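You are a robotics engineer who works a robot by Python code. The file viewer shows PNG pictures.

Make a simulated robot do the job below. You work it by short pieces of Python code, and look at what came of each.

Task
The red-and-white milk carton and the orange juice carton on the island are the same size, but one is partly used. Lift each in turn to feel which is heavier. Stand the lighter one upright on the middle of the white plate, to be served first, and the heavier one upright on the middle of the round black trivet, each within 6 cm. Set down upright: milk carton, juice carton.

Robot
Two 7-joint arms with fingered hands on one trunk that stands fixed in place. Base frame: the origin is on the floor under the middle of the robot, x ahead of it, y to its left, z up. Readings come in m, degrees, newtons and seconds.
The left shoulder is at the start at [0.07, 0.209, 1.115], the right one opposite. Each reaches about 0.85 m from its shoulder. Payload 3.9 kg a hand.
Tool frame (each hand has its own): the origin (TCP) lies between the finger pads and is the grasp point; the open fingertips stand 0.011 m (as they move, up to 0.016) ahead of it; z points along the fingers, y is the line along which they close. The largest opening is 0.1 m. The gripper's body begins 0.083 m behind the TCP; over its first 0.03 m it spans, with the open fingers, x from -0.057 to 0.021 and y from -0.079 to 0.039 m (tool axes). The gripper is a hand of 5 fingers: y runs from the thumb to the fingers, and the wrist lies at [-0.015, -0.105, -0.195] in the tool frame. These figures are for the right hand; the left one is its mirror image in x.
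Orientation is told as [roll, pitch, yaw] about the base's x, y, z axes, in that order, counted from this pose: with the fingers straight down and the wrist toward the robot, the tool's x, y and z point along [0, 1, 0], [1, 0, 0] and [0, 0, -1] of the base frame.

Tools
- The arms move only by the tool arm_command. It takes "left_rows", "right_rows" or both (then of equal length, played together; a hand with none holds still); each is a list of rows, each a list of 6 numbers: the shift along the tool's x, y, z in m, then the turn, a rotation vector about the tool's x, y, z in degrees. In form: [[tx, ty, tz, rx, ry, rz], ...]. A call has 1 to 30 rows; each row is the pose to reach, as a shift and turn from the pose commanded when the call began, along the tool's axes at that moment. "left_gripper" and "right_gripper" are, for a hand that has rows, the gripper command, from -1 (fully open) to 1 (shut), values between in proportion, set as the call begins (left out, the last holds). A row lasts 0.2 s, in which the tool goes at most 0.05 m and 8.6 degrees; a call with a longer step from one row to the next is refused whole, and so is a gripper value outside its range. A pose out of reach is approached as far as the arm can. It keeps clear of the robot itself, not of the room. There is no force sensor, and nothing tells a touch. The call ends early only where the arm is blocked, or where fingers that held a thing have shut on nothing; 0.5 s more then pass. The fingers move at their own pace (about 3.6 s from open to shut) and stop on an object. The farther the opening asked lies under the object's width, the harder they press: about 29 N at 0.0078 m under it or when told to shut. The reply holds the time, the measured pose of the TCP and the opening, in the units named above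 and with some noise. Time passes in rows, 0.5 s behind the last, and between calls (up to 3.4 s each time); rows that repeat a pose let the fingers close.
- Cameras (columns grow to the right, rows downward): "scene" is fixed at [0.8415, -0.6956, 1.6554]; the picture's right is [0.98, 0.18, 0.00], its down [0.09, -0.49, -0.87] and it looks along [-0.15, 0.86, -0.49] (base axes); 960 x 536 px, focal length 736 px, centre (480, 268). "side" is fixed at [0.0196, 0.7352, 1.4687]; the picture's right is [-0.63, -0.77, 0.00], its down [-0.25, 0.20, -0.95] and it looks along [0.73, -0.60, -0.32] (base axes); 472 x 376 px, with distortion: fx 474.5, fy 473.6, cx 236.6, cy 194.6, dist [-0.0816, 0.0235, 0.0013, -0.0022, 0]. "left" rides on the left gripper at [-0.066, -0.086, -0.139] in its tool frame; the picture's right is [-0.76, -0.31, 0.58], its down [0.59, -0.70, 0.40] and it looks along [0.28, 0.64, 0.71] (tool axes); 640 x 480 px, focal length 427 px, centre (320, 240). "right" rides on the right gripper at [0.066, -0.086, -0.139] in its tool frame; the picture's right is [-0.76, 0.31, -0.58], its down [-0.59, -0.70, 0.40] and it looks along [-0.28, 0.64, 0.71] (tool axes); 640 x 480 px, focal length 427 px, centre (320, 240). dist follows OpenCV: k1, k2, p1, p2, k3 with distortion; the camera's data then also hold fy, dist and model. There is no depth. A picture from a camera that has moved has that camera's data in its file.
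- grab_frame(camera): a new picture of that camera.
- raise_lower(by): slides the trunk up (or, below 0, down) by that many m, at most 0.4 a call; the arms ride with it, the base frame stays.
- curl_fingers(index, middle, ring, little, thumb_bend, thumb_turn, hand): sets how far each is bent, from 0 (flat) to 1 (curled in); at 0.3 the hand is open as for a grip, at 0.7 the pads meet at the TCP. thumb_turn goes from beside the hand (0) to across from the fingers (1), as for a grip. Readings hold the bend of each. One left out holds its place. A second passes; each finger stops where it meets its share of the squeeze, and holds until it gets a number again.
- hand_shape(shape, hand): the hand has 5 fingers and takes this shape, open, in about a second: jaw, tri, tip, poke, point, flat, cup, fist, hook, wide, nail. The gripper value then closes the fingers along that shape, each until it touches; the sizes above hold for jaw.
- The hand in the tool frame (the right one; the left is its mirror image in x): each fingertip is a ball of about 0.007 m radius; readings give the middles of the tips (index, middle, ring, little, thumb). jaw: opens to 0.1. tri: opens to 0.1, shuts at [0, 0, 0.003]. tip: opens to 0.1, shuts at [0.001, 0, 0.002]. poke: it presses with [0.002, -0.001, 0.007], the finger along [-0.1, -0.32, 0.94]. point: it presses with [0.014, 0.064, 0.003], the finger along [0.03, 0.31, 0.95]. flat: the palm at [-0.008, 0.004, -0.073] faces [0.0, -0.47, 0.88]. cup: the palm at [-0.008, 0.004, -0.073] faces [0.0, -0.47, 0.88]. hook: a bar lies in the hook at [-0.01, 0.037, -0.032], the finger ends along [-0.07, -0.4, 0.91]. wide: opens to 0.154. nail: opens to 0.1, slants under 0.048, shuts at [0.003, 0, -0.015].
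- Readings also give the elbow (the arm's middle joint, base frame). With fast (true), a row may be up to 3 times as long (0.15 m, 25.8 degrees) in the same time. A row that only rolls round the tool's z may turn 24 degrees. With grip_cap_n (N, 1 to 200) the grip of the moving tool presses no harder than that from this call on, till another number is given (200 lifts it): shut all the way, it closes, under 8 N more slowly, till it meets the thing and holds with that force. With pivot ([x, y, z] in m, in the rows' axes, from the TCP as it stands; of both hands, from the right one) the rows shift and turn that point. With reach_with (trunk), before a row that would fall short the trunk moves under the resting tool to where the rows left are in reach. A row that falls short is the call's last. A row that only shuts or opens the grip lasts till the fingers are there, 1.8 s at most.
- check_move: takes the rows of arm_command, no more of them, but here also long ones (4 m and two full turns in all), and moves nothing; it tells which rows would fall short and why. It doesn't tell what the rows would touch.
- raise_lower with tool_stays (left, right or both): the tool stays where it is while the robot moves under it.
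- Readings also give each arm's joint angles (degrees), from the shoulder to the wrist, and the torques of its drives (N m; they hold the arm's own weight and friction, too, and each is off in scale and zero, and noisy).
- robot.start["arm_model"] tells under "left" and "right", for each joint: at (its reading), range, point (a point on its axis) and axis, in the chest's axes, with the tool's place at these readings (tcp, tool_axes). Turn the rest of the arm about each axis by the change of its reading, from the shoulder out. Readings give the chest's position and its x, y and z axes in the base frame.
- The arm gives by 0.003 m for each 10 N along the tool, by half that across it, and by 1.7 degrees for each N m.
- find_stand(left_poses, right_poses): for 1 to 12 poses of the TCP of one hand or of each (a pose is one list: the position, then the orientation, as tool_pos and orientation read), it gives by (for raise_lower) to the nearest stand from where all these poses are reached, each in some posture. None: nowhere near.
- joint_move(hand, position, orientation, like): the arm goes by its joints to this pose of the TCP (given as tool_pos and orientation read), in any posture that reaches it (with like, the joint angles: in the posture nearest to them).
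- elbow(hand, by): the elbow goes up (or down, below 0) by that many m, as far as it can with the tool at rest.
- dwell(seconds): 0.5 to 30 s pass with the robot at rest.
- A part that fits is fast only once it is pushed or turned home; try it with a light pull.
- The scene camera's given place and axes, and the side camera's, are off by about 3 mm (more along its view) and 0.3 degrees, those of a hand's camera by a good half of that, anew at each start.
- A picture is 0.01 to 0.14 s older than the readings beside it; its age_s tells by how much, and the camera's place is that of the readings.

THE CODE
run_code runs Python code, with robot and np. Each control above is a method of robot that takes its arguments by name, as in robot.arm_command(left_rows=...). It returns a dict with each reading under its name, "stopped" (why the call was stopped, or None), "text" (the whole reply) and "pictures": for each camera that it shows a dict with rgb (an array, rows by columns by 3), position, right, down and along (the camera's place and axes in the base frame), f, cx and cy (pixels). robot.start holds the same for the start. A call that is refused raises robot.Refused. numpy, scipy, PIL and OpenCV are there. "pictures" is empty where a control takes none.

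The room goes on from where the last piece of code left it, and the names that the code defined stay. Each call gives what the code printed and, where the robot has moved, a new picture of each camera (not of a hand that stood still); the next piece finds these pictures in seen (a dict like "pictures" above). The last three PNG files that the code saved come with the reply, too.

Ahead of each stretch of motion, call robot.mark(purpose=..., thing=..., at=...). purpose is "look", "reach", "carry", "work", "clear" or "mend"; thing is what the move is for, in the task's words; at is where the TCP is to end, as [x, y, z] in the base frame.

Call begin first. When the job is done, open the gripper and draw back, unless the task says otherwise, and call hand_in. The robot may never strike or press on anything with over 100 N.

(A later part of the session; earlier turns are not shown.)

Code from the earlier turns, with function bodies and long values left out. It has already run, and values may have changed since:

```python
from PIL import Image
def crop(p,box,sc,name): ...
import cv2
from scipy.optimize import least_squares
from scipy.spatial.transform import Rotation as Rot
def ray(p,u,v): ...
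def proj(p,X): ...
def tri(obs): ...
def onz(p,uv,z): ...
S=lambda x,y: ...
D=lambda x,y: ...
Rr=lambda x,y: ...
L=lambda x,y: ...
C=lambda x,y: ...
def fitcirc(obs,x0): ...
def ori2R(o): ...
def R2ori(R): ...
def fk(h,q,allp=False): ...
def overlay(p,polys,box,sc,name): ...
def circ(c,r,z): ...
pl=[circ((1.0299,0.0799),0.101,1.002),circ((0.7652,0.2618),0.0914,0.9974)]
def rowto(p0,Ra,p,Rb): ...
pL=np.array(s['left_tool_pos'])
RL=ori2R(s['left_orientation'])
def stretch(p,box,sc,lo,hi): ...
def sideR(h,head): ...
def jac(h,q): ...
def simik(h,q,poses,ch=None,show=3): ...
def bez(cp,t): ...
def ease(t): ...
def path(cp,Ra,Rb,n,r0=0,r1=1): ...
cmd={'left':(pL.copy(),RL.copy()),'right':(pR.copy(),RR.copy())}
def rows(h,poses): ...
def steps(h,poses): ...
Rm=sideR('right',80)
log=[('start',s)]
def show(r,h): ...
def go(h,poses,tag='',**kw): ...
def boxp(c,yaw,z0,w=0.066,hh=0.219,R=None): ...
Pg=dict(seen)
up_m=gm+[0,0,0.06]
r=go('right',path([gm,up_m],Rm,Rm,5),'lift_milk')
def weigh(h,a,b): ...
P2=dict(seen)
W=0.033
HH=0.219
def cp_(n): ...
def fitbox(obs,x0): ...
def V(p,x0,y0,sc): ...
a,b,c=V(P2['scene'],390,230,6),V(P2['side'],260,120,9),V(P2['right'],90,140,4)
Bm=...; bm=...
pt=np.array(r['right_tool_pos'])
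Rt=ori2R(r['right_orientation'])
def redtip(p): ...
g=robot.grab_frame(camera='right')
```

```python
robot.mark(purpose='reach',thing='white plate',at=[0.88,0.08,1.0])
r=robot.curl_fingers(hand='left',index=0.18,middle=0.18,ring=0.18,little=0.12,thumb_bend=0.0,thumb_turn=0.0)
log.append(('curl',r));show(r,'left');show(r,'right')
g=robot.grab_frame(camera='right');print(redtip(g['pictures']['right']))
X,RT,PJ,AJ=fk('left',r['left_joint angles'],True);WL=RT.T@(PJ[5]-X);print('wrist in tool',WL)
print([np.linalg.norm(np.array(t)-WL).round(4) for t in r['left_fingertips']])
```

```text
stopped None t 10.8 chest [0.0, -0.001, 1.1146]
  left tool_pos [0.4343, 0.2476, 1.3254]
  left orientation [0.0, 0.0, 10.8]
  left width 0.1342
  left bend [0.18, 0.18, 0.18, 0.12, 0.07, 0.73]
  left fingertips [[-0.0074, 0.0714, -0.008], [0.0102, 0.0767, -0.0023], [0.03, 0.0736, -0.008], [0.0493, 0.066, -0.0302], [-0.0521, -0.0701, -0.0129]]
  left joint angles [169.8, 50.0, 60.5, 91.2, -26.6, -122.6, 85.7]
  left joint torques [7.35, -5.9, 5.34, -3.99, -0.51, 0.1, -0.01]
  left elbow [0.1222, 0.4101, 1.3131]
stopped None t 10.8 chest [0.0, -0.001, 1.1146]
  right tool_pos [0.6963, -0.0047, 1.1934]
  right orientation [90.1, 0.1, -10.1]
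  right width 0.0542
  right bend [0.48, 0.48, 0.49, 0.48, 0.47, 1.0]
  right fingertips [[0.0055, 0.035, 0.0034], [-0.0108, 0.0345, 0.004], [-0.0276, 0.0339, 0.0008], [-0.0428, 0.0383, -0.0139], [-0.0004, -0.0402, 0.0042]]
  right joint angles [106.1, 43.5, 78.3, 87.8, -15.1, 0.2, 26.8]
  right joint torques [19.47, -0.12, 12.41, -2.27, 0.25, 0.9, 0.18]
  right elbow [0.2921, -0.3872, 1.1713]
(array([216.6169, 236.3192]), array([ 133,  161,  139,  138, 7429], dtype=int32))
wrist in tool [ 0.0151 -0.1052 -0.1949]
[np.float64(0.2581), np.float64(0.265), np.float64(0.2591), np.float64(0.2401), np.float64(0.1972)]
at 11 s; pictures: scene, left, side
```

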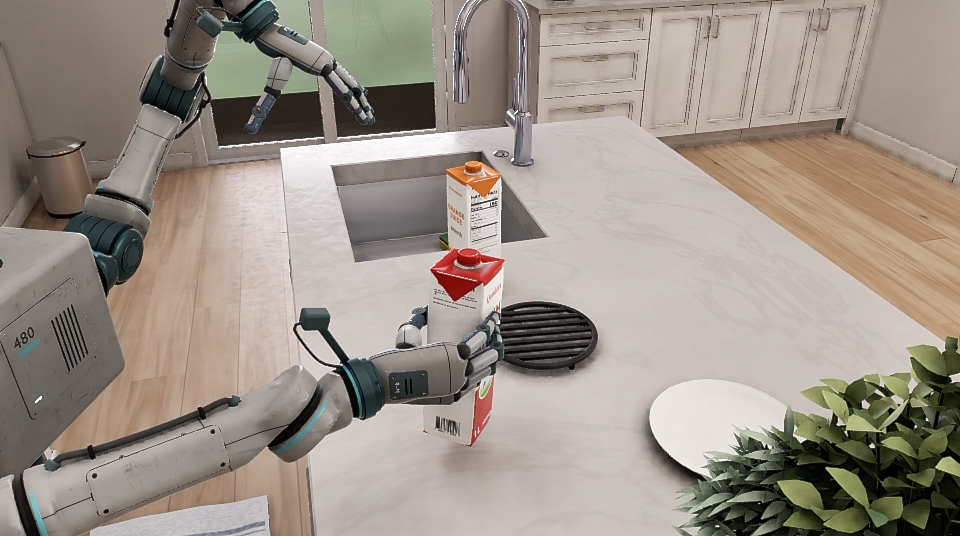

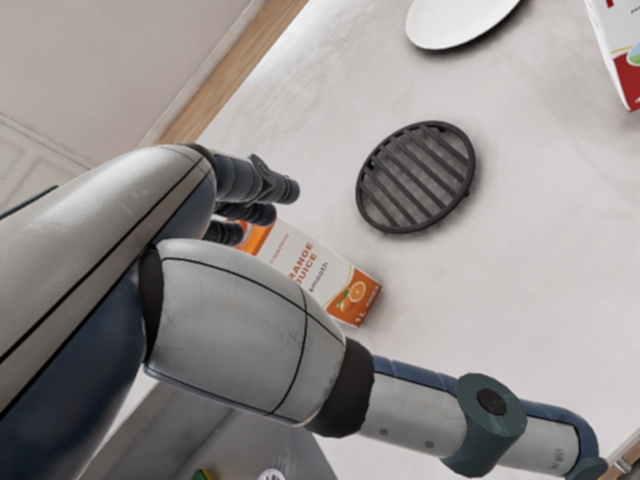

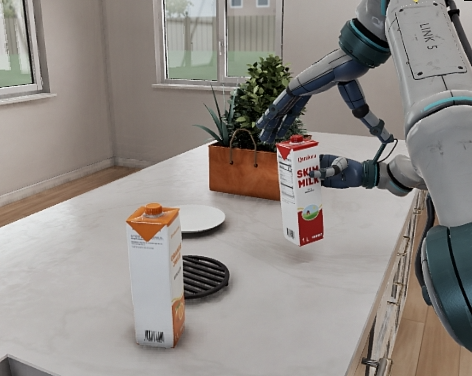

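```python
def upright(Rt,axis_tool):
    a=Rt@axis_tool;v=np.cross(a,[0,0,1]);return Rot.from_rotvec(v/np.linalg.norm(v)*np.arcsin(np.linalg.norm(v))).as_matrix()@Rt
m_ax=Rt.T@Bm[:,2];m_bot=Rt.T@(bm-pt);m_R=Rt.T@Bm
Rm2=upright(Rm,m_ax)
hold_m=np.array([0.70,-0.105,1.02])-Rm2@m_bot
tipL=np.array([0.0102,0.0767,-0.0023])
SHL=np.array([0.0701,0.2077,1.1146])
Rp=ori2R([0,-31.6,-6.5])
hov=np.array([0.895,0.088,1.085])-Rp@tipL
n=16
paL=path([pL,[0.60,0.18,1.27],hov+[-0.08,0.012,0.06],hov],RL,Rp,n)
paR=path([up_m,hold_m],Rm,Rm2,9);paR+= [paR[-1]]*(n-9)
print(steps('left',paL),steps('right',paR),hold_m,hov)
fin=np.array([0.943,0.084,1.008])-Rp@tipL
print('wrist dist',np.linalg.norm(fin+Rp@WL-SHL),fin+Rp@WL)
q=simik('left',r['left_joint angles'],paL+path([hov,fin],Rp,Rp,4))
print(robot.check_move(left_rows=rows('left',paL+[(fin,Rp)]),right_rows=rows('right',paR+paR[-1:]))['text'])
```

```text
(np.float64(0.0444716849549946), np.float64(2.7974446994887674)) (np.float64(0.015800553310121788), np.float64(0.8682135688666138)) [ 0.6976 -0.1162  1.18  ] [0.8301 0.0851 1.0429]
wrist dist 0.6268456706420117 [0.6893 0.1178 1.0767]
0 [0.4514 0.2395 1.319 ] [ 167.   50.   62.   91.  -30. -119.   84.] elb [0.131 0.411 1.313] wr [0.341 0.236 1.512] 0.0001
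3 [0.5322 0.2049 1.2797] [ 155.   46.   65.   91.  -47. -101.   78.] elb [0.174 0.399 1.307] wr [0.405 0.206 1.462] 0.0001
6 [0.6315 0.1602 1.212 ] [141.  41.  65.  88. -68. -79.  74.] elb [0.229 0.375 1.29 ] wr [0.483 0.17  1.377] 0.0001
9 [0.7242 0.1194 1.1345] [127.  32.  63.  80. -88. -58.  73.] elb [0.285 0.339 1.26 ] wr [0.557 0.139 1.279] 0.0001
12 [0.7926 0.0941 1.0737] [ 116.   24.   61.   67. -104.  -42.   74.] elb [0.324 0.3   1.221] wr [0.612 0.123 1.199] 0.0001
15 [0.8301 0.0851 1.0429] [ 109.   18.   61.   57. -113.  -32.   74.] elb [0.342 0.275 1.191] wr [0.641 0.122 1.154] 0.0001
18 [0.8684 0.0819 0.9815] [  97.    7.   61.   34. -106.  -22.   59.] elb [0.36  0.22  1.134] wr [0.679 0.119 1.092] 0.0001
19 [0.8781 0.0811 0.9659] [ 91.   1.  66.  19. -95. -20.  40.] elb [0.359 0.187 1.106] wr [0.689 0.118 1.077] 0.0001
every row is in reach
left fingertips at the last pose, as now bent (base frame): [[0.935, 0.067, 1.009], [0.945, 0.085, 1.007], [0.941, 0.104, 1.011], [0.925, 0.125, 1.025], [0.807, 0.037, 0.939]]
right fingertips at the last pose, as now bent (base frame): [[0.732, -0.119, 1.186], [0.733, -0.117, 1.169], [0.732, -0.118, 1.152], [0.734, -0.132, 1.135], [0.657, -0.105, 1.178]]
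at 11 s; pictures: scene, side
```

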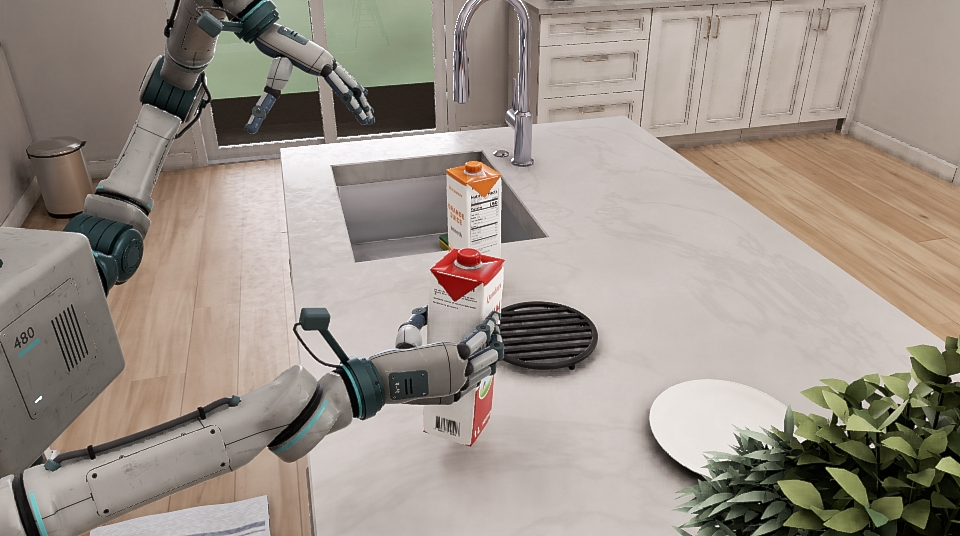

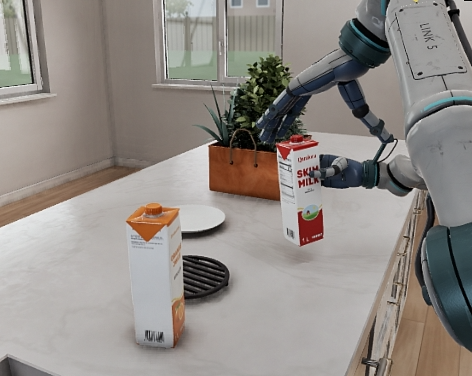

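```python
def go2(pl_,pr_,tag='',**kw):
    r=robot.arm_command(left_rows=rows('left',pl_),right_rows=rows('right',pr_),**kw)
    cmd['left']=(np.array(pl_[-1][0]),pl_[-1][1]);cmd['right']=(np.array(pr_[-1][0]),pr_[-1][1])
    log.append((tag,r));show(r,'left');show(r,'right')
    print([l for l in r['text'].split('\n') if not l.startswith(('left_','right_','t:','trunk','chest'))])
    print('cmd',cmd['left'][0],cmd['right'][0]);return r
robot.mark(purpose='reach',thing='white plate',at=hov.tolist())
r=go2(paL,paR,'hover')
```

```text
stopped None t 15.3 chest [0.0009, -0.0008, 1.1138]
  left tool_pos [0.8316, 0.0859, 1.0417]
  left orientation [0.1, -31.3, -6.7]
  left width 0.153
  left bend [0.18, 0.18, 0.18, 0.11, 0.13, 0.09]
  left fingertips [[-0.0074, 0.0714, -0.008], [0.0102, 0.0767, -0.0023], [0.03, 0.0736, -0.008], [0.0493, 0.066, -0.0302], [-0.1073, -0.0396, -0.0842]]
  left joint angles [106.7, 19.1, 64.5, 56.1, -113.8, -33.1, 71.2]
  left joint torques [19.96, 0.03, 7.13, -3.1, -0.44, 0.4, 0.03]
  left elbow [0.3421, 0.2762, 1.1815]
stopped None t 15.3 chest [0.0009, -0.0008, 1.1138]
  right tool_pos [0.6975, -0.1164, 1.1777]
  right orientation [95.9, -1.6, -10.2]
  right width 0.0538
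  right bend [0.48, 0.48, 0.49, 0.5, 0.47, 1.0]
  right fingertips [[0.0055, 0.035, 0.0034], [-0.0108, 0.0345, 0.004], [-0.0274, 0.0342, 0.0014], [-0.0427, 0.0337, -0.0138], [-0.0004, -0.0402, 0.0042]]
  right joint angles [81.6, 55.2, 105.5, 86.4, -12.3, -14.9, 18.2]
  right joint torques [18.8, 1.41, 12.49, 1.11, 0.71, 0.59, 0.2]
  right elbow [0.2553, -0.4287, 1.0933]
["left joints allow a turn about the tool's z of: [10.0, -60.0]", "right joints allow a turn about the tool's z of: [100.0, -90.0]"]
cmd [0.8301 0.0851 1.0429] [ 0.6976 -0.1162  1.18  ]
at 15 s; pictures: scene, right, left, side
```

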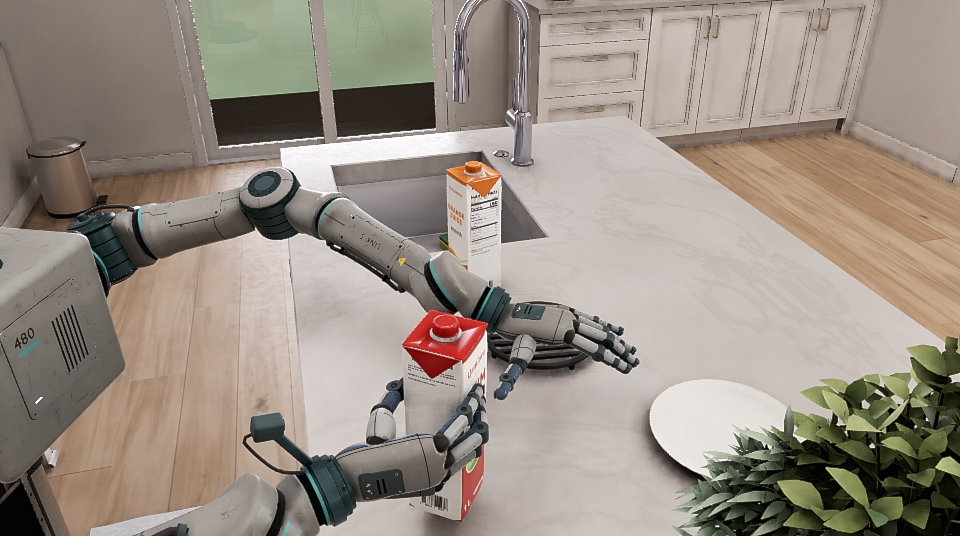

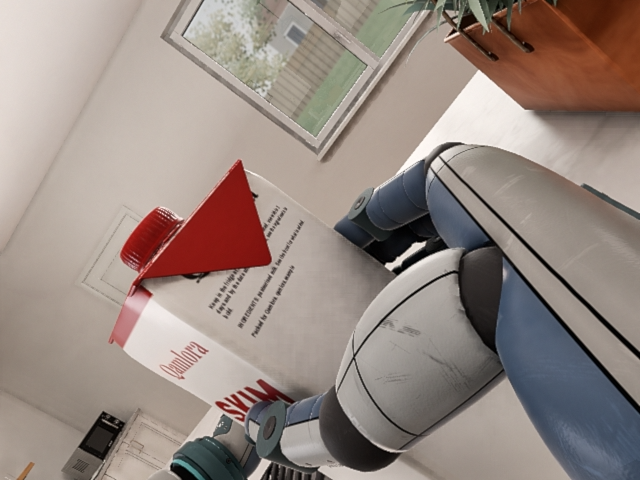

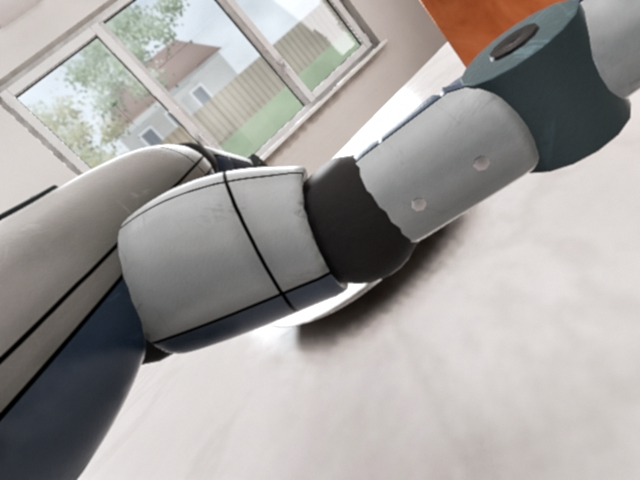

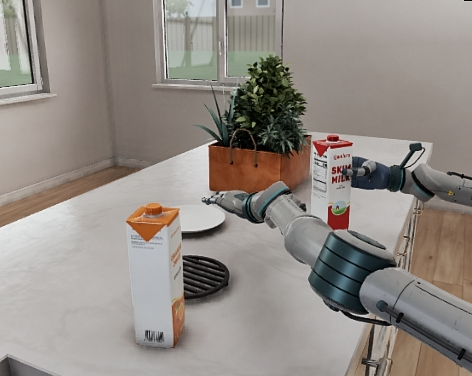

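```python
P3=dict(seen)
def tips(r,h): 
    return np.array(r[h+'_tool_pos'])+np.array(r[h+'_fingertips'])@ori2R(r[h+'_orientation']).T
tp=tips(r,'left');print(tp)
overlay(seen['scene'],[t[None] for t in tp]+pl,(480,280,820,490),4,'a.png')
overlay(seen['side'],[t[None] for t in tp]+pl,(170,170,300,250),10,'b.png')
overlay(seen['left'],pl[:1],(250,190,490,360),6,'c.png')
```

```text
[[ 0.8872  0.0719  1.0856]
 [ 0.8967  0.0885  1.0835]
 [ 0.8934  0.1088  1.0868]
 [ 0.8777  0.1301  1.1019]
 [ 0.7421 -0.0118  1.0929]]
at 15 s; pictures: a.png, b.png, c.png
```

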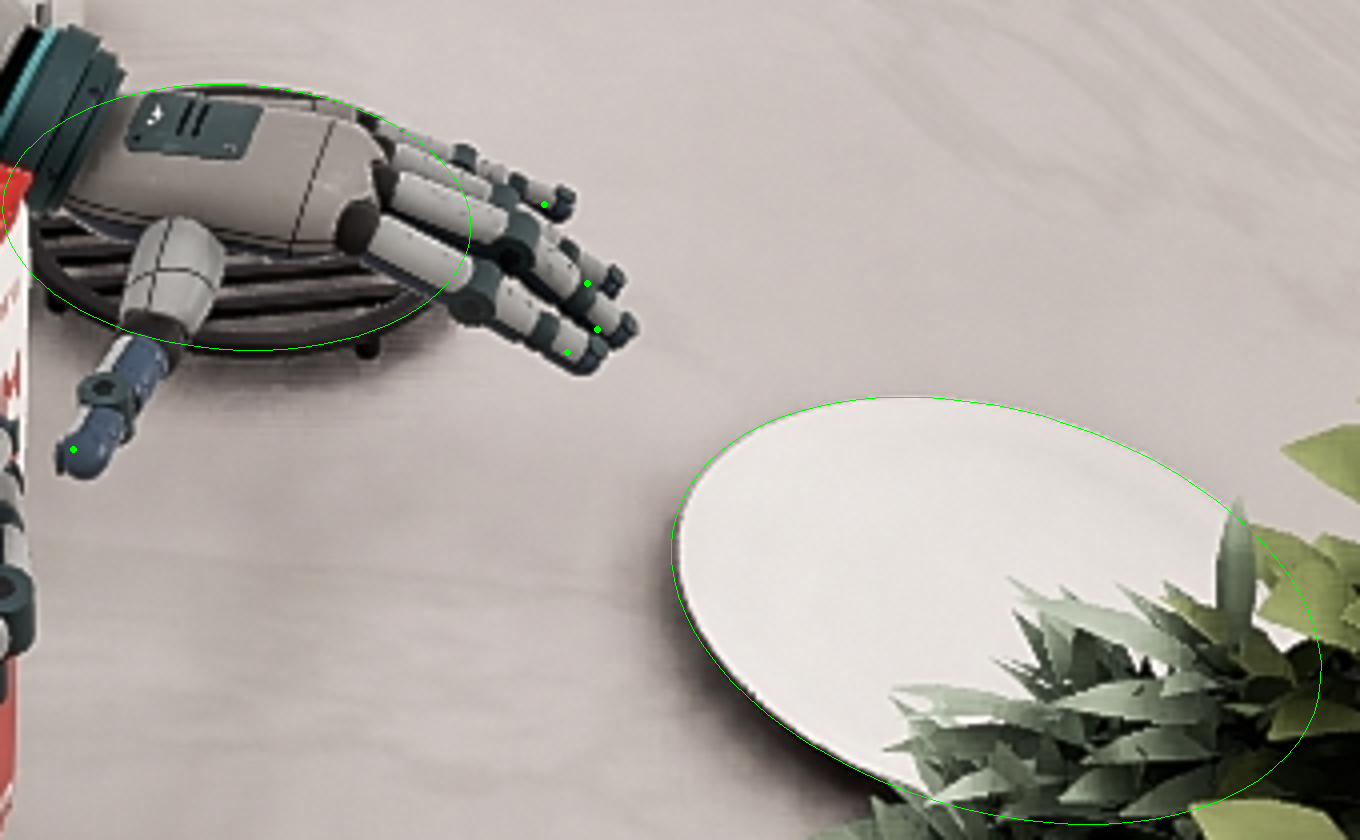

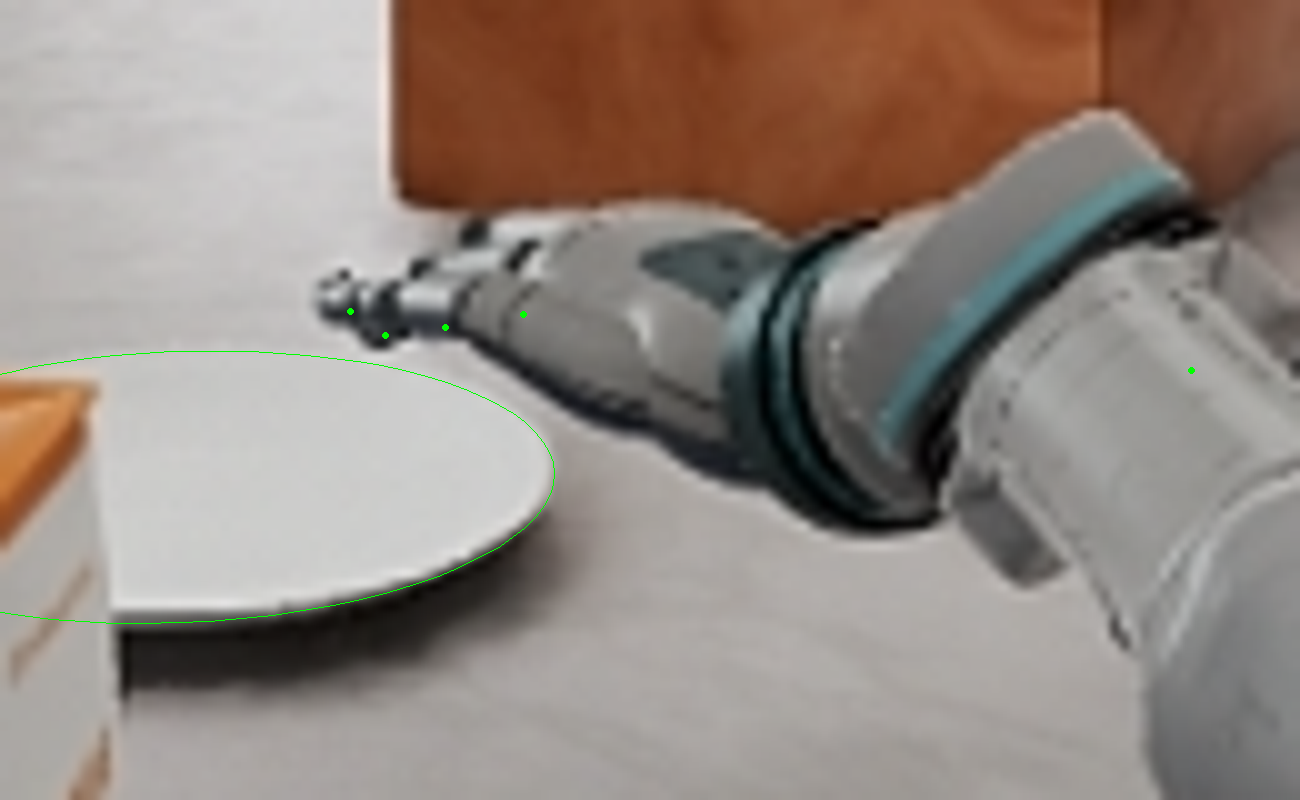

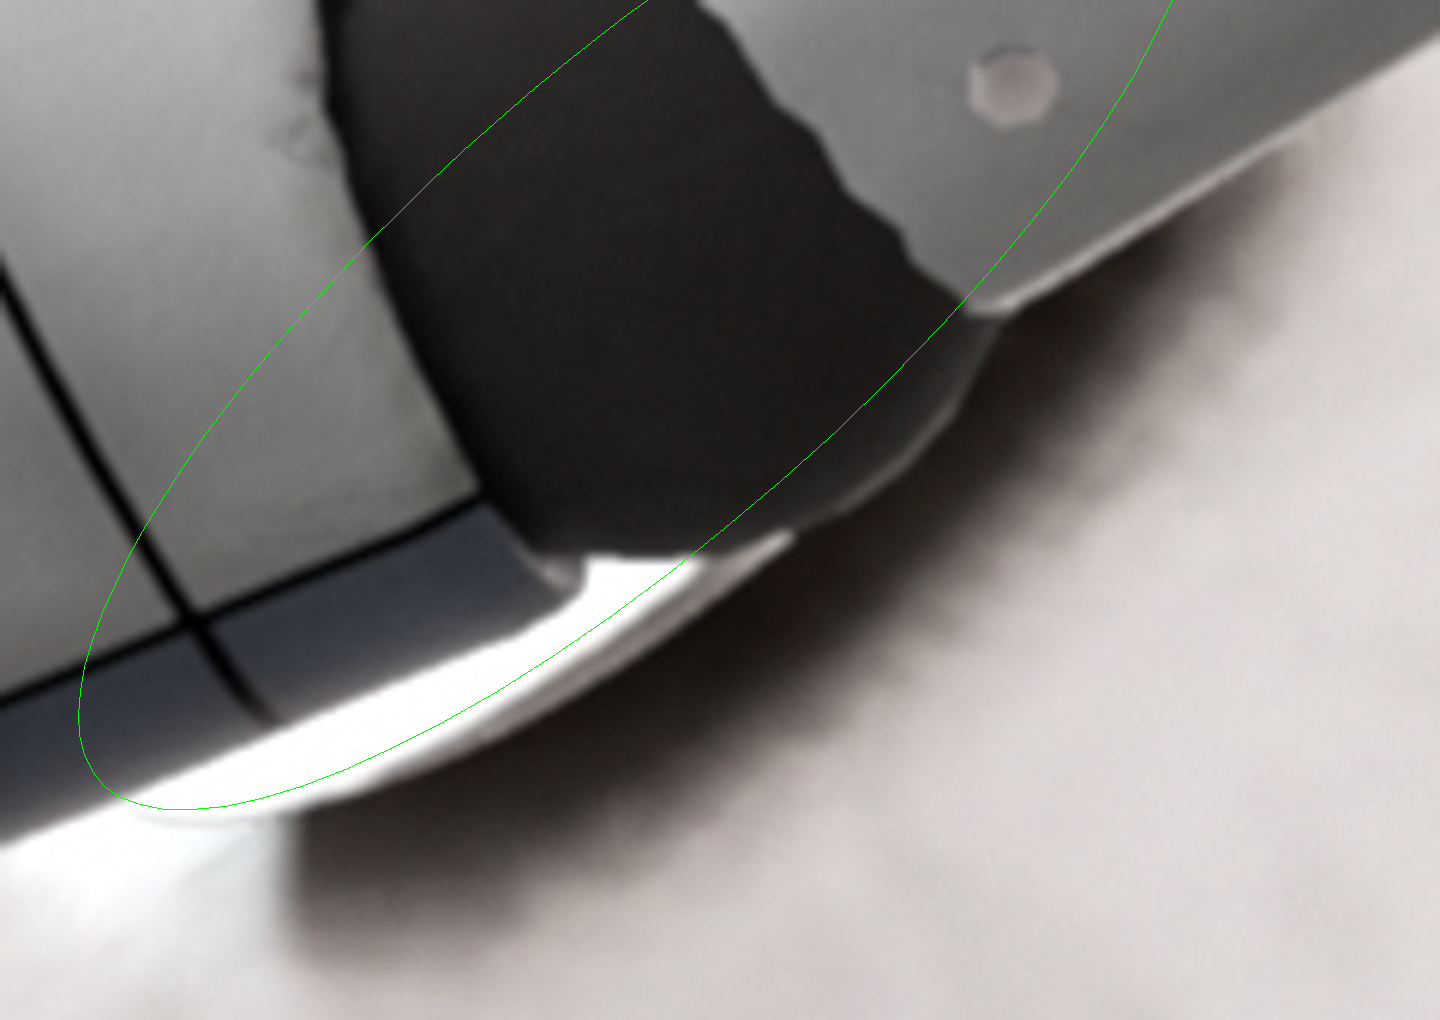

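```python
Rp2=ori2R([0,-32.6,-6.8])
tipc=np.array([0.9445,0.086,1.0055])
fin=tipc-Rp2@tipL
SHL=np.array(r['chest position'])+[0.07,0.2087,0]
print('wrist dist',np.linalg.norm(fin+Rp2@WL-SHL),fin+Rp2@WL)
pa=path([hov,fin+[-0.01,0,0.05],fin+[0,0,0.03],fin+[0,0,0.009]],Rp,Rp2,7)+[(fin+[0,0,dz],Rp2) for dz in (0.005,0.002,0)]
ck=robot.check_move(left_rows=rows('left',pa));print(ck['text'])
if 'every row is in reach' in ck['text']:
    robot.mark(purpose='reach',thing='white plate',at=fin.tolist())
    r=go('left',pa,'touch');print(tips(r,'left'))
```

```text
wrist dist 0.6265209799944458 [0.6898 0.1213 1.0697]
every row is in reach
left fingertips at the last pose, as now bent (base frame): [[0.936, 0.069, 1.007], [0.946, 0.087, 1.004], [0.943, 0.106, 1.008], [0.926, 0.127, 1.022], [0.79, -0.013, 1.011]]
stopped None t 17.8 chest [0.0003, 0.001, 1.1142]
  left tool_pos [0.8806, 0.0844, 0.9611]
  left orientation [0.2, -32.6, -6.8]
  left width 0.153
  left bend [0.18, 0.18, 0.18, 0.11, 0.13, 0.09]
  left fingertips [[-0.0074, 0.0714, -0.008], [0.0102, 0.0767, -0.0023], [0.03, 0.0736, -0.008], [0.0493, 0.066, -0.0302], [-0.1073, -0.0396, -0.0842]]
  left joint angles [87.5, -2.9, 73.0, 9.9, -88.7, -18.5, 25.4]
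  left joint torques [21.27, -0.01, 2.1, -2.26, -0.04, 0.82, -0.01]
  left elbow [0.3551, 0.1653, 1.094]
["left joints allow a turn about the tool's z of: [0.0, 0.0]"]
  cmd [0.8804 0.0834 0.9622] [  0.  -32.6  -6.8]
[[ 0.9352  0.0704  1.0063]
 [ 0.9447  0.087   1.0044]
 [ 0.9414  0.1073  1.0076]
 [ 0.9254  0.1286  1.0222]
 [ 0.7899 -0.0131  1.0104]]
at 18 s; pictures: scene, left, side
```

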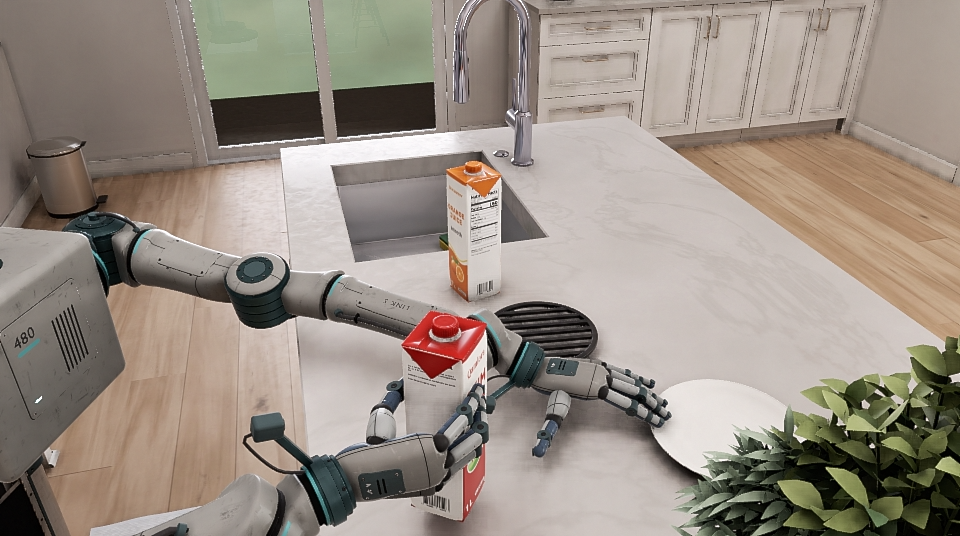

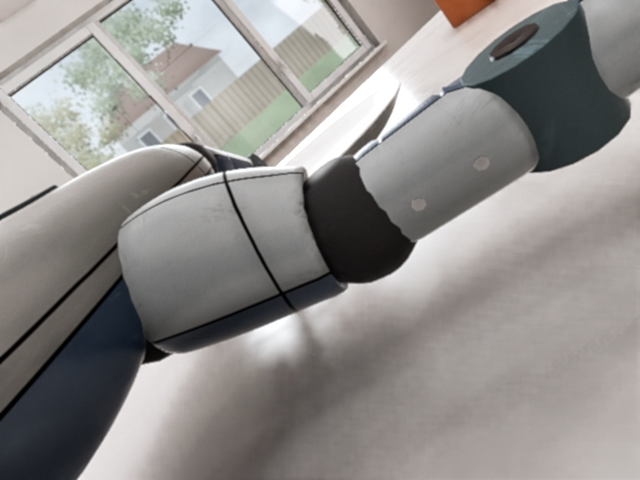

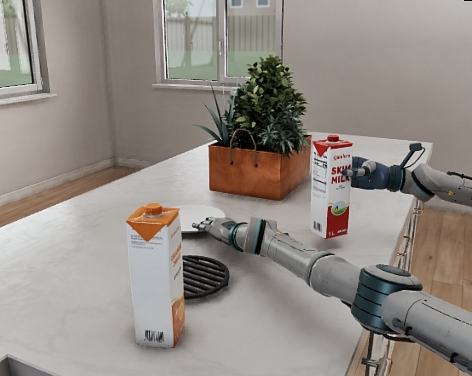

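```python
P4=dict(seen);tp=tips(r,'left')
overlay(seen['scene'],[t[None] for t in tp]+pl,(580,340,820,490),6,'a.png')
overlay(seen['left'],pl[:1]+[t[None] for t in tp[:4]],(220,60,440,220),6,'c.png')
d=np.abs(P4['scene']['rgb'].astype(int)-P3['scene']['rgb']).sum(2)[340:490,580:820]
Image.fromarray(np.clip(d*3,0,255).astype(np.uint8)).resize((1200,750)).save('b.png')
# hand gravity model from wrist joints
for tag,rr in log:
    X,R,P,A=fk('left',rr['left_joint angles'],True)
    lev=A[5]@np.cross(R@np.array([0,0.6,0.8]),[0,0,1.])
    print(tag,round(lev,3),rr['left_joint torques'])
```

```text
start 0.04 [7.18, -5.39, 5.36, -3.98, -0.51, 0.11, -0.01]
pre_milk 0.039 [7.26, -5.0, 5.4, -3.93, -0.49, 0.12, -0.02]
at_milk 0.038 [7.15, -5.04, 5.46, -3.98, -0.5, 0.14, -0.03]
grip_milk 0.039 [7.24, -5.54, 5.39, -4.05, -0.51, 0.12, -0.02]
lift_milk 0.038 [7.2, -4.95, 5.39, -4.01, -0.51, 0.11, -0.02]
curl 0.038 [7.35, -5.9, 5.34, -3.99, -0.51, 0.1, -0.01]
hover 0.257 [19.96, 0.03, 7.13, -3.1, -0.44, 0.4, 0.03]
touch 0.732 [21.27, -0.01, 2.1, -2.26, -0.04, 0.82, -0.01]
at 18 s; pictures: a.png, c.png, b.png
```

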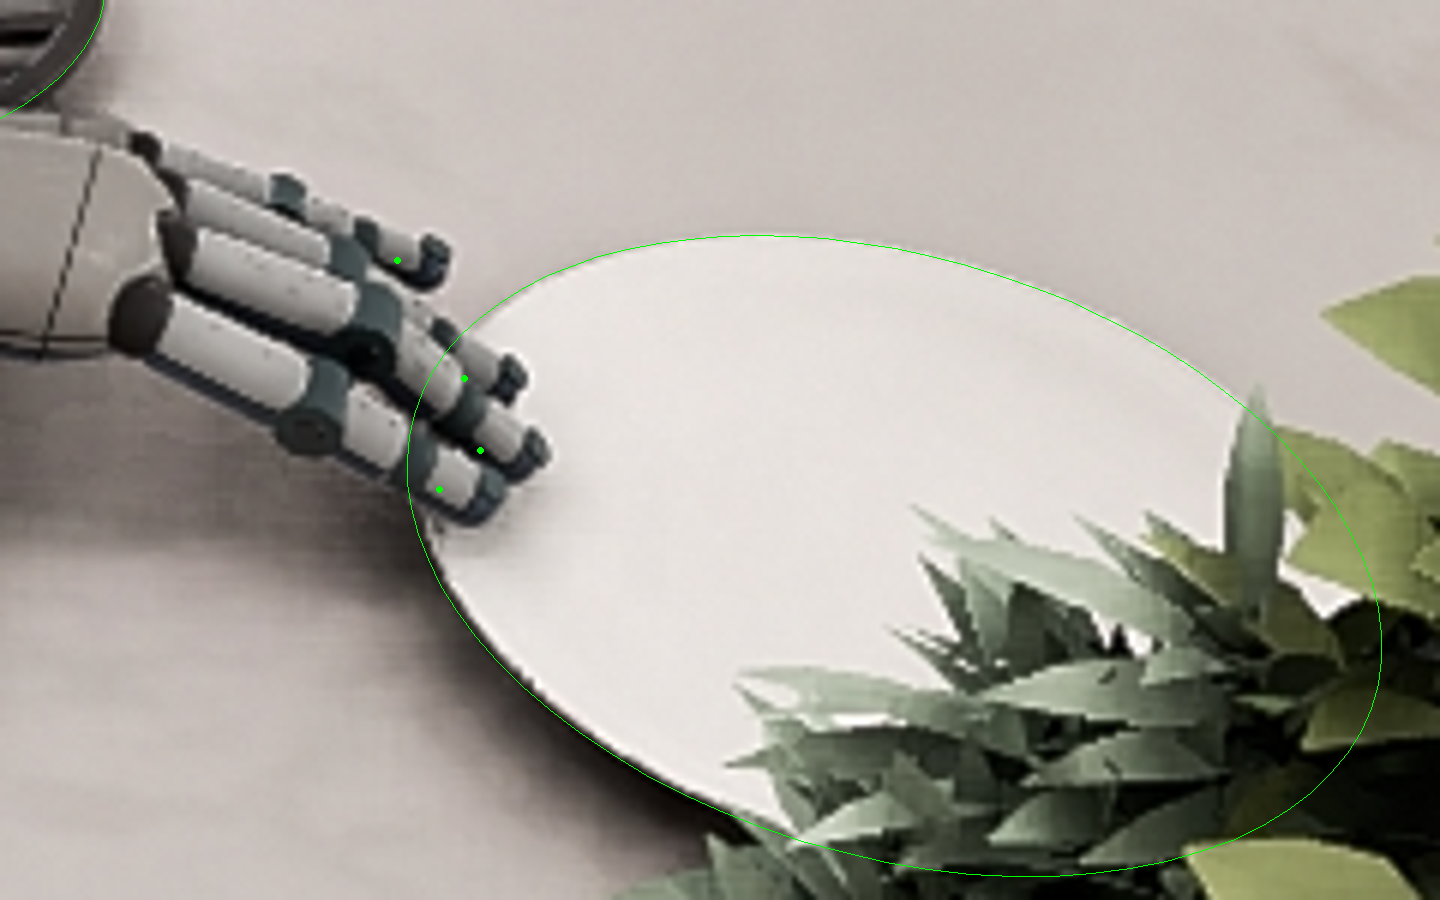

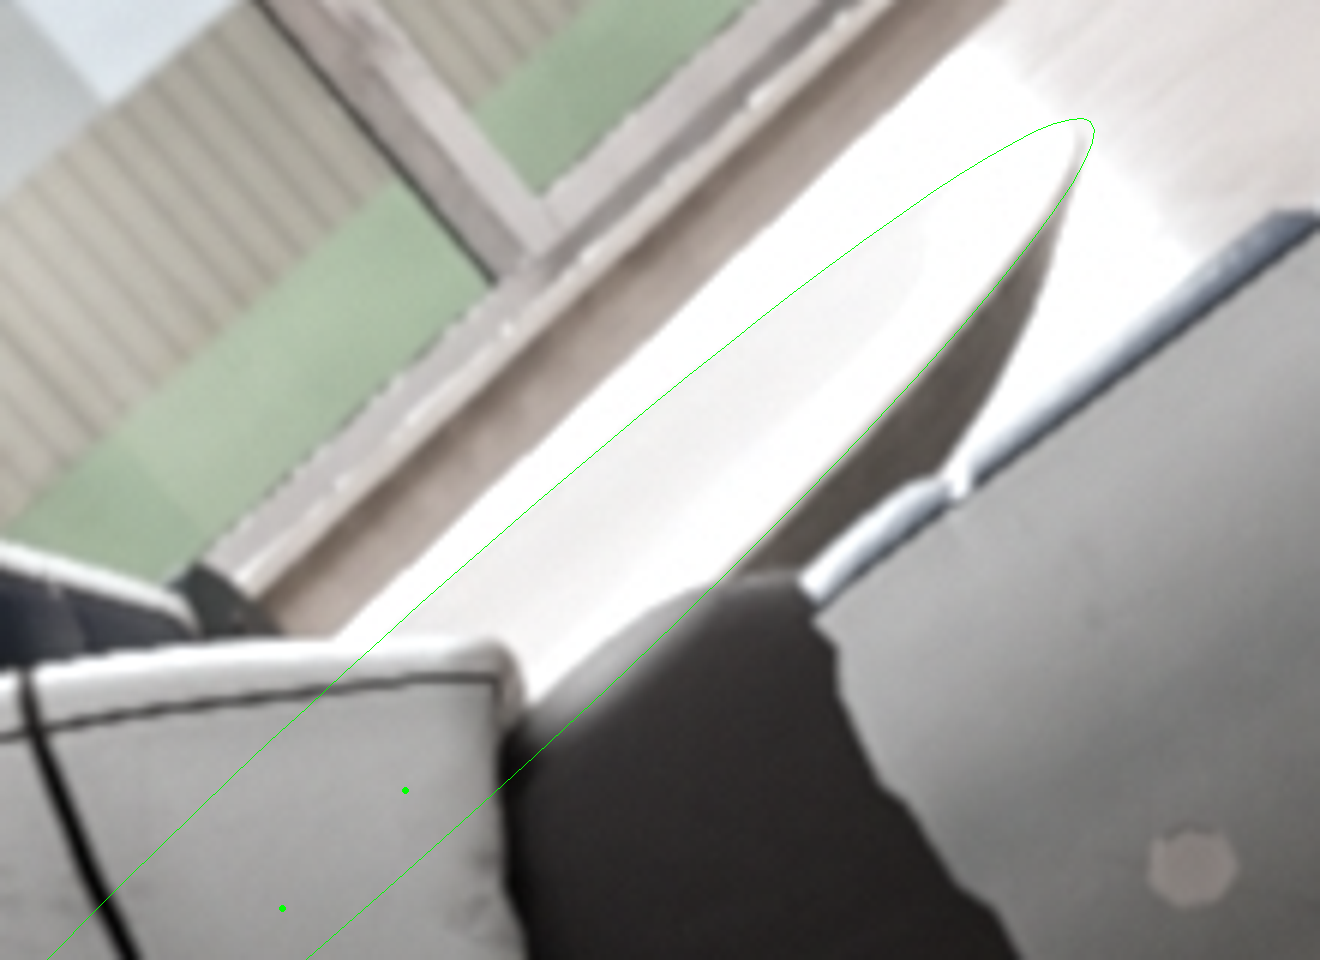

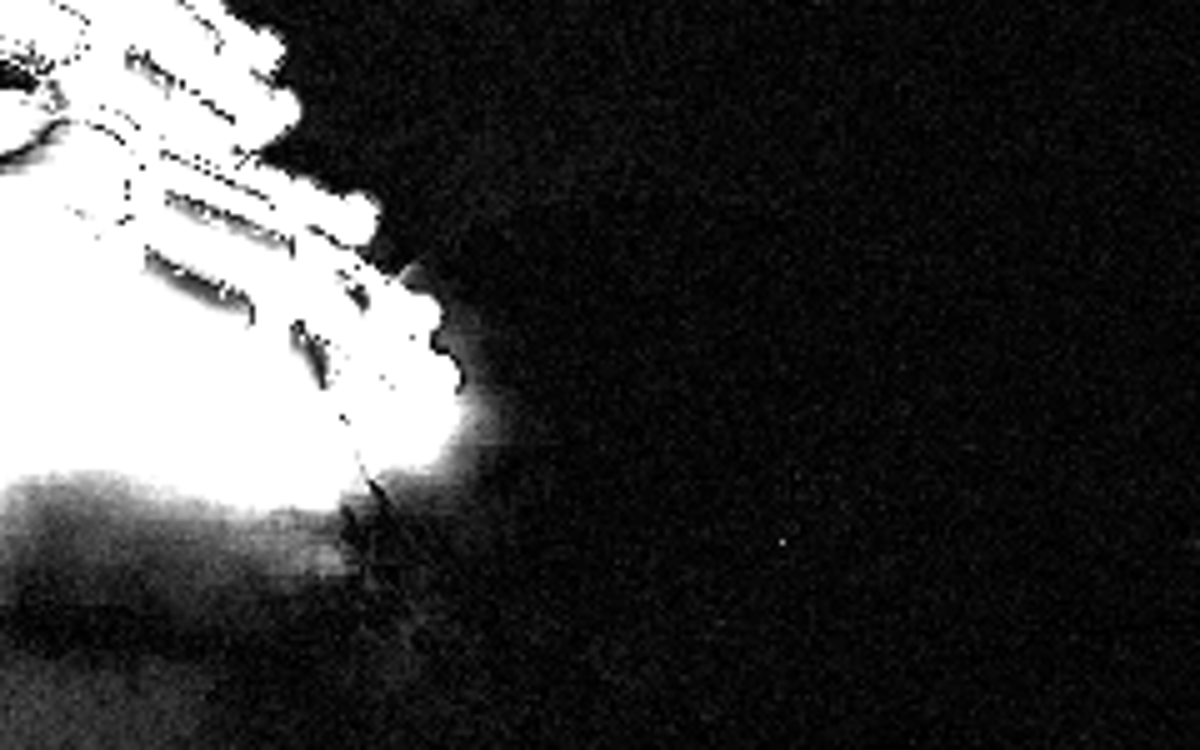

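```python
fin2=fin+[-0.0008,0,-0.003]
robot.mark(purpose='work',thing='white plate',at=fin2.tolist())
r=go('left',[((fin+fin2)/2,Rp2),(fin2,Rp2)],'touch2');print(tips(r,'left'))
def platecheck(ref=None,c=(1.0299,0.0799),box=(580,340,820,490)):
    g=robot.grab_frame(camera='scene')['pictures']['scene'];g2=robot.grab_frame(camera='left')['pictures']['left']
    ci=[circ(c,0.101,1.002)]
    overlay(g,ci,box,5,'a.png');overlay(g2,ci,(220,60,440,220),5,'b.png')
platecheck()
```

```text
stopped None t 18.7 chest [0.0005, 0.0008, 1.1152]
  left tool_pos [0.8808, 0.0836, 0.9588]
  left orientation [0.2, -32.7, -7.0]
  left width 0.1537
  left bend [0.17, 0.18, 0.18, 0.11, 0.13, 0.09]
  left fingertips [[-0.0079, 0.073, -0.0097], [0.0102, 0.0767, -0.0023], [0.03, 0.0736, -0.008], [0.0493, 0.066, -0.0302], [-0.1073, -0.0396, -0.0842]]
  left joint angles [87.8, -1.1, 71.3, 13.4, -93.5, -17.9, 31.8]
  left joint torques [19.75, 0.68, 2.09, -2.01, -0.07, 0.41, -0.05]
  left elbow [0.3565, 0.1783, 1.0977]
["left joints allow a turn about the tool's z of: [0.0, -10.0]"]
  cmd [0.8796 0.0834 0.9592] [  0.  -32.6  -6.8]
[[ 0.9356  0.0689  1.0064]
 [ 0.9449  0.086   1.0022]
 [ 0.9416  0.1063  1.0054]
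 [ 0.9256  0.1277  1.02  ]
 [ 0.7897 -0.0136  1.0079]]
at 19 s; pictures: scene, side, a.png, b.png
```

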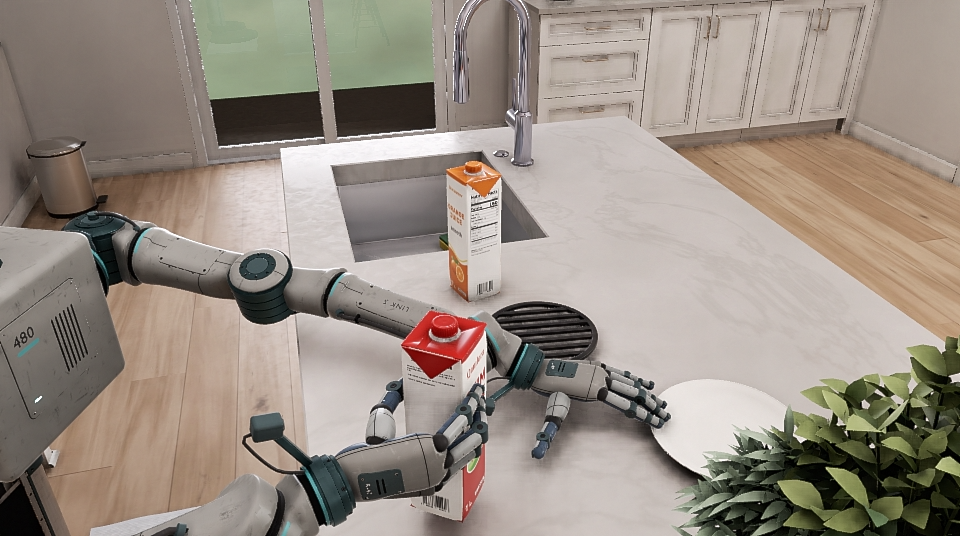

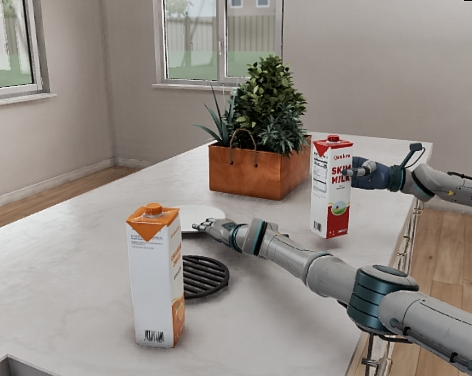

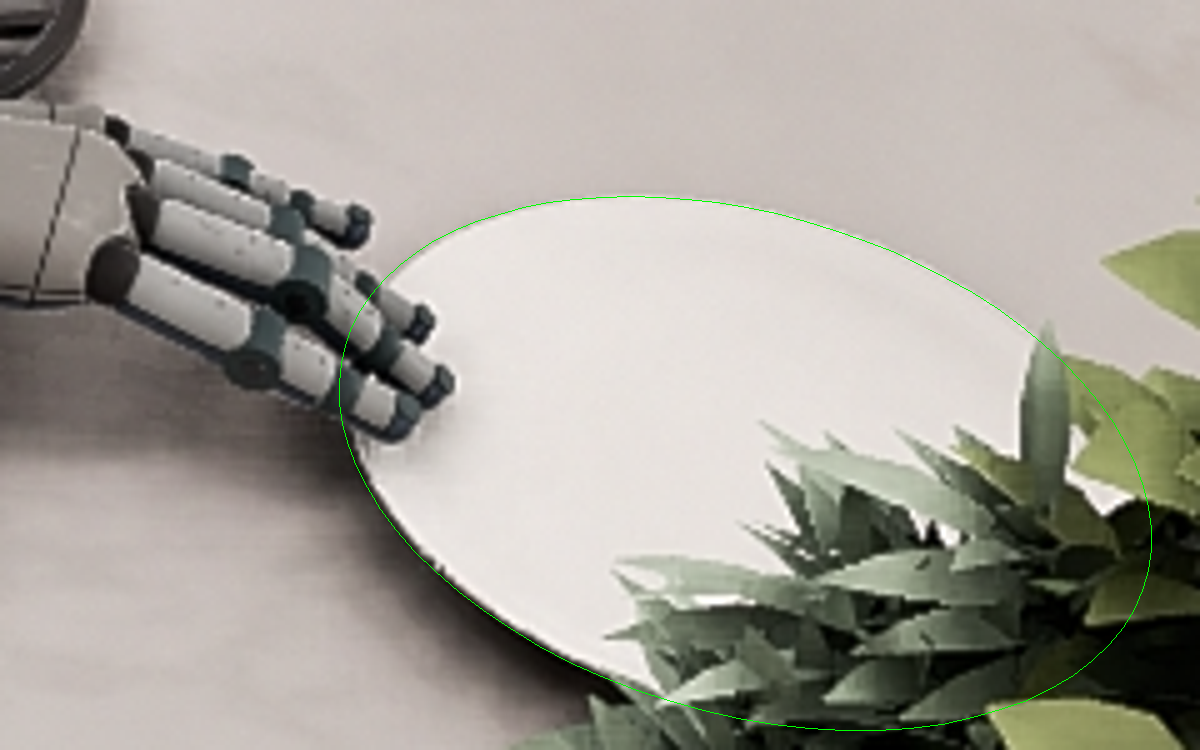

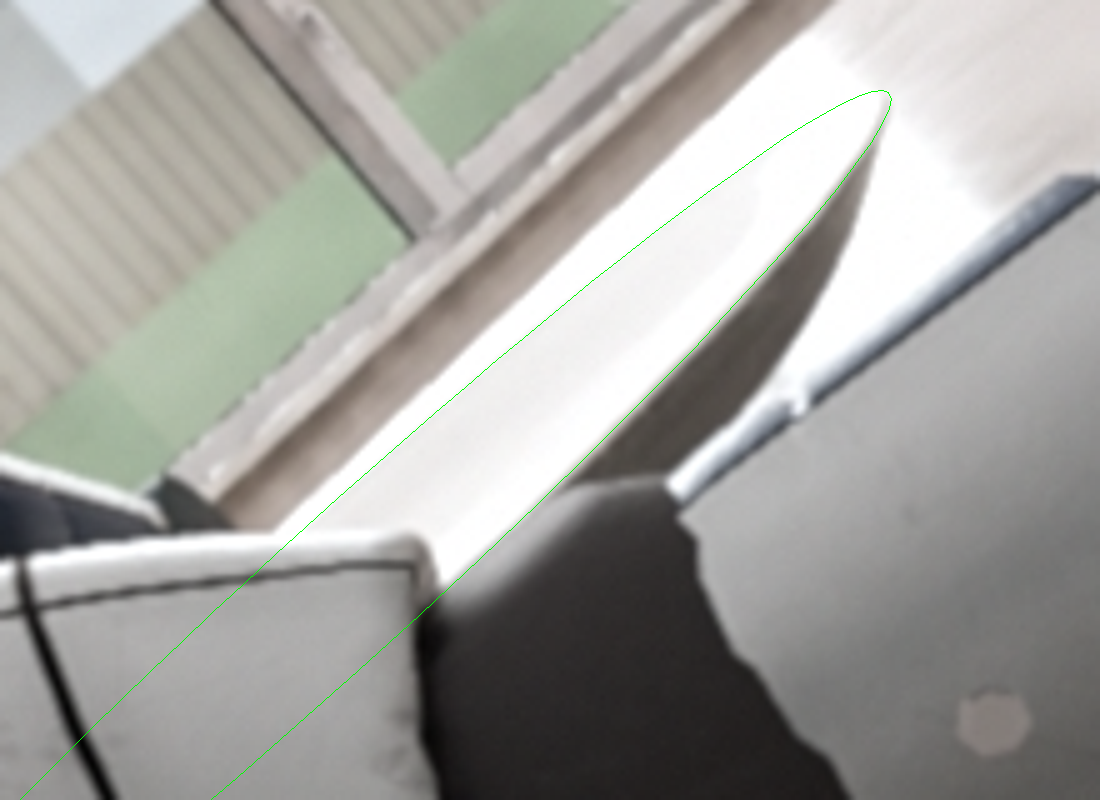

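```python
dirp=np.array([-1,-0.03,0]);dirp/=np.linalg.norm(dirp)
base=fin2+[0,0,-0.0008]
pa=[(base+dirp*d,Rp2) for d in (0.001,0.003,0.006,0.010,0.015,0.020,0.025,0.03)]
robot.mark(purpose='work',thing='white plate',at=pa[-1][0].tolist())
r=go('left',pa,'pull1');print(tips(r,'left'))
platecheck(c=(1.0299-0.03,0.079),box=(560,340,800,490))
```

```text
stopped None t 20.8 chest [-0.001, -0.0005, 1.1148]
  left tool_pos [0.8502, 0.0816, 0.9592]
  left orientation [0.2, -33.0, -7.0]
  left width 0.1521
  left bend [0.18, 0.17, 0.17, 0.11, 0.13, 0.09]
  left fingertips [[-0.0095, 0.0729, -0.0074], [0.0107, 0.0786, -0.0025], [0.0299, 0.0752, -0.0094], [0.0493, 0.066, -0.0302], [-0.1073, -0.0396, -0.0842]]
  left joint angles [97.0, 13.6, 61.7, 46.2, -130.1, -24.5, 82.4]
  left joint torques [18.17, 0.9, 5.1, -1.92, -0.11, 0.16, 0.03]
  left elbow [0.3534, 0.2533, 1.1351]
["left joints allow a turn about the tool's z of: [10.0, -50.0]"]
  cmd [0.8496 0.0825 0.9584] [  0.  -32.6  -6.8]
[[ 0.9057  0.0652  1.0051]
 [ 0.9156  0.0843  1.0041]
 [ 0.9113  0.1042  1.0081]
 [ 0.8947  0.1257  1.0206]
 [ 0.7588 -0.0156  1.0079]]
at 21 s; pictures: scene, left, side, a.png, b.png
```

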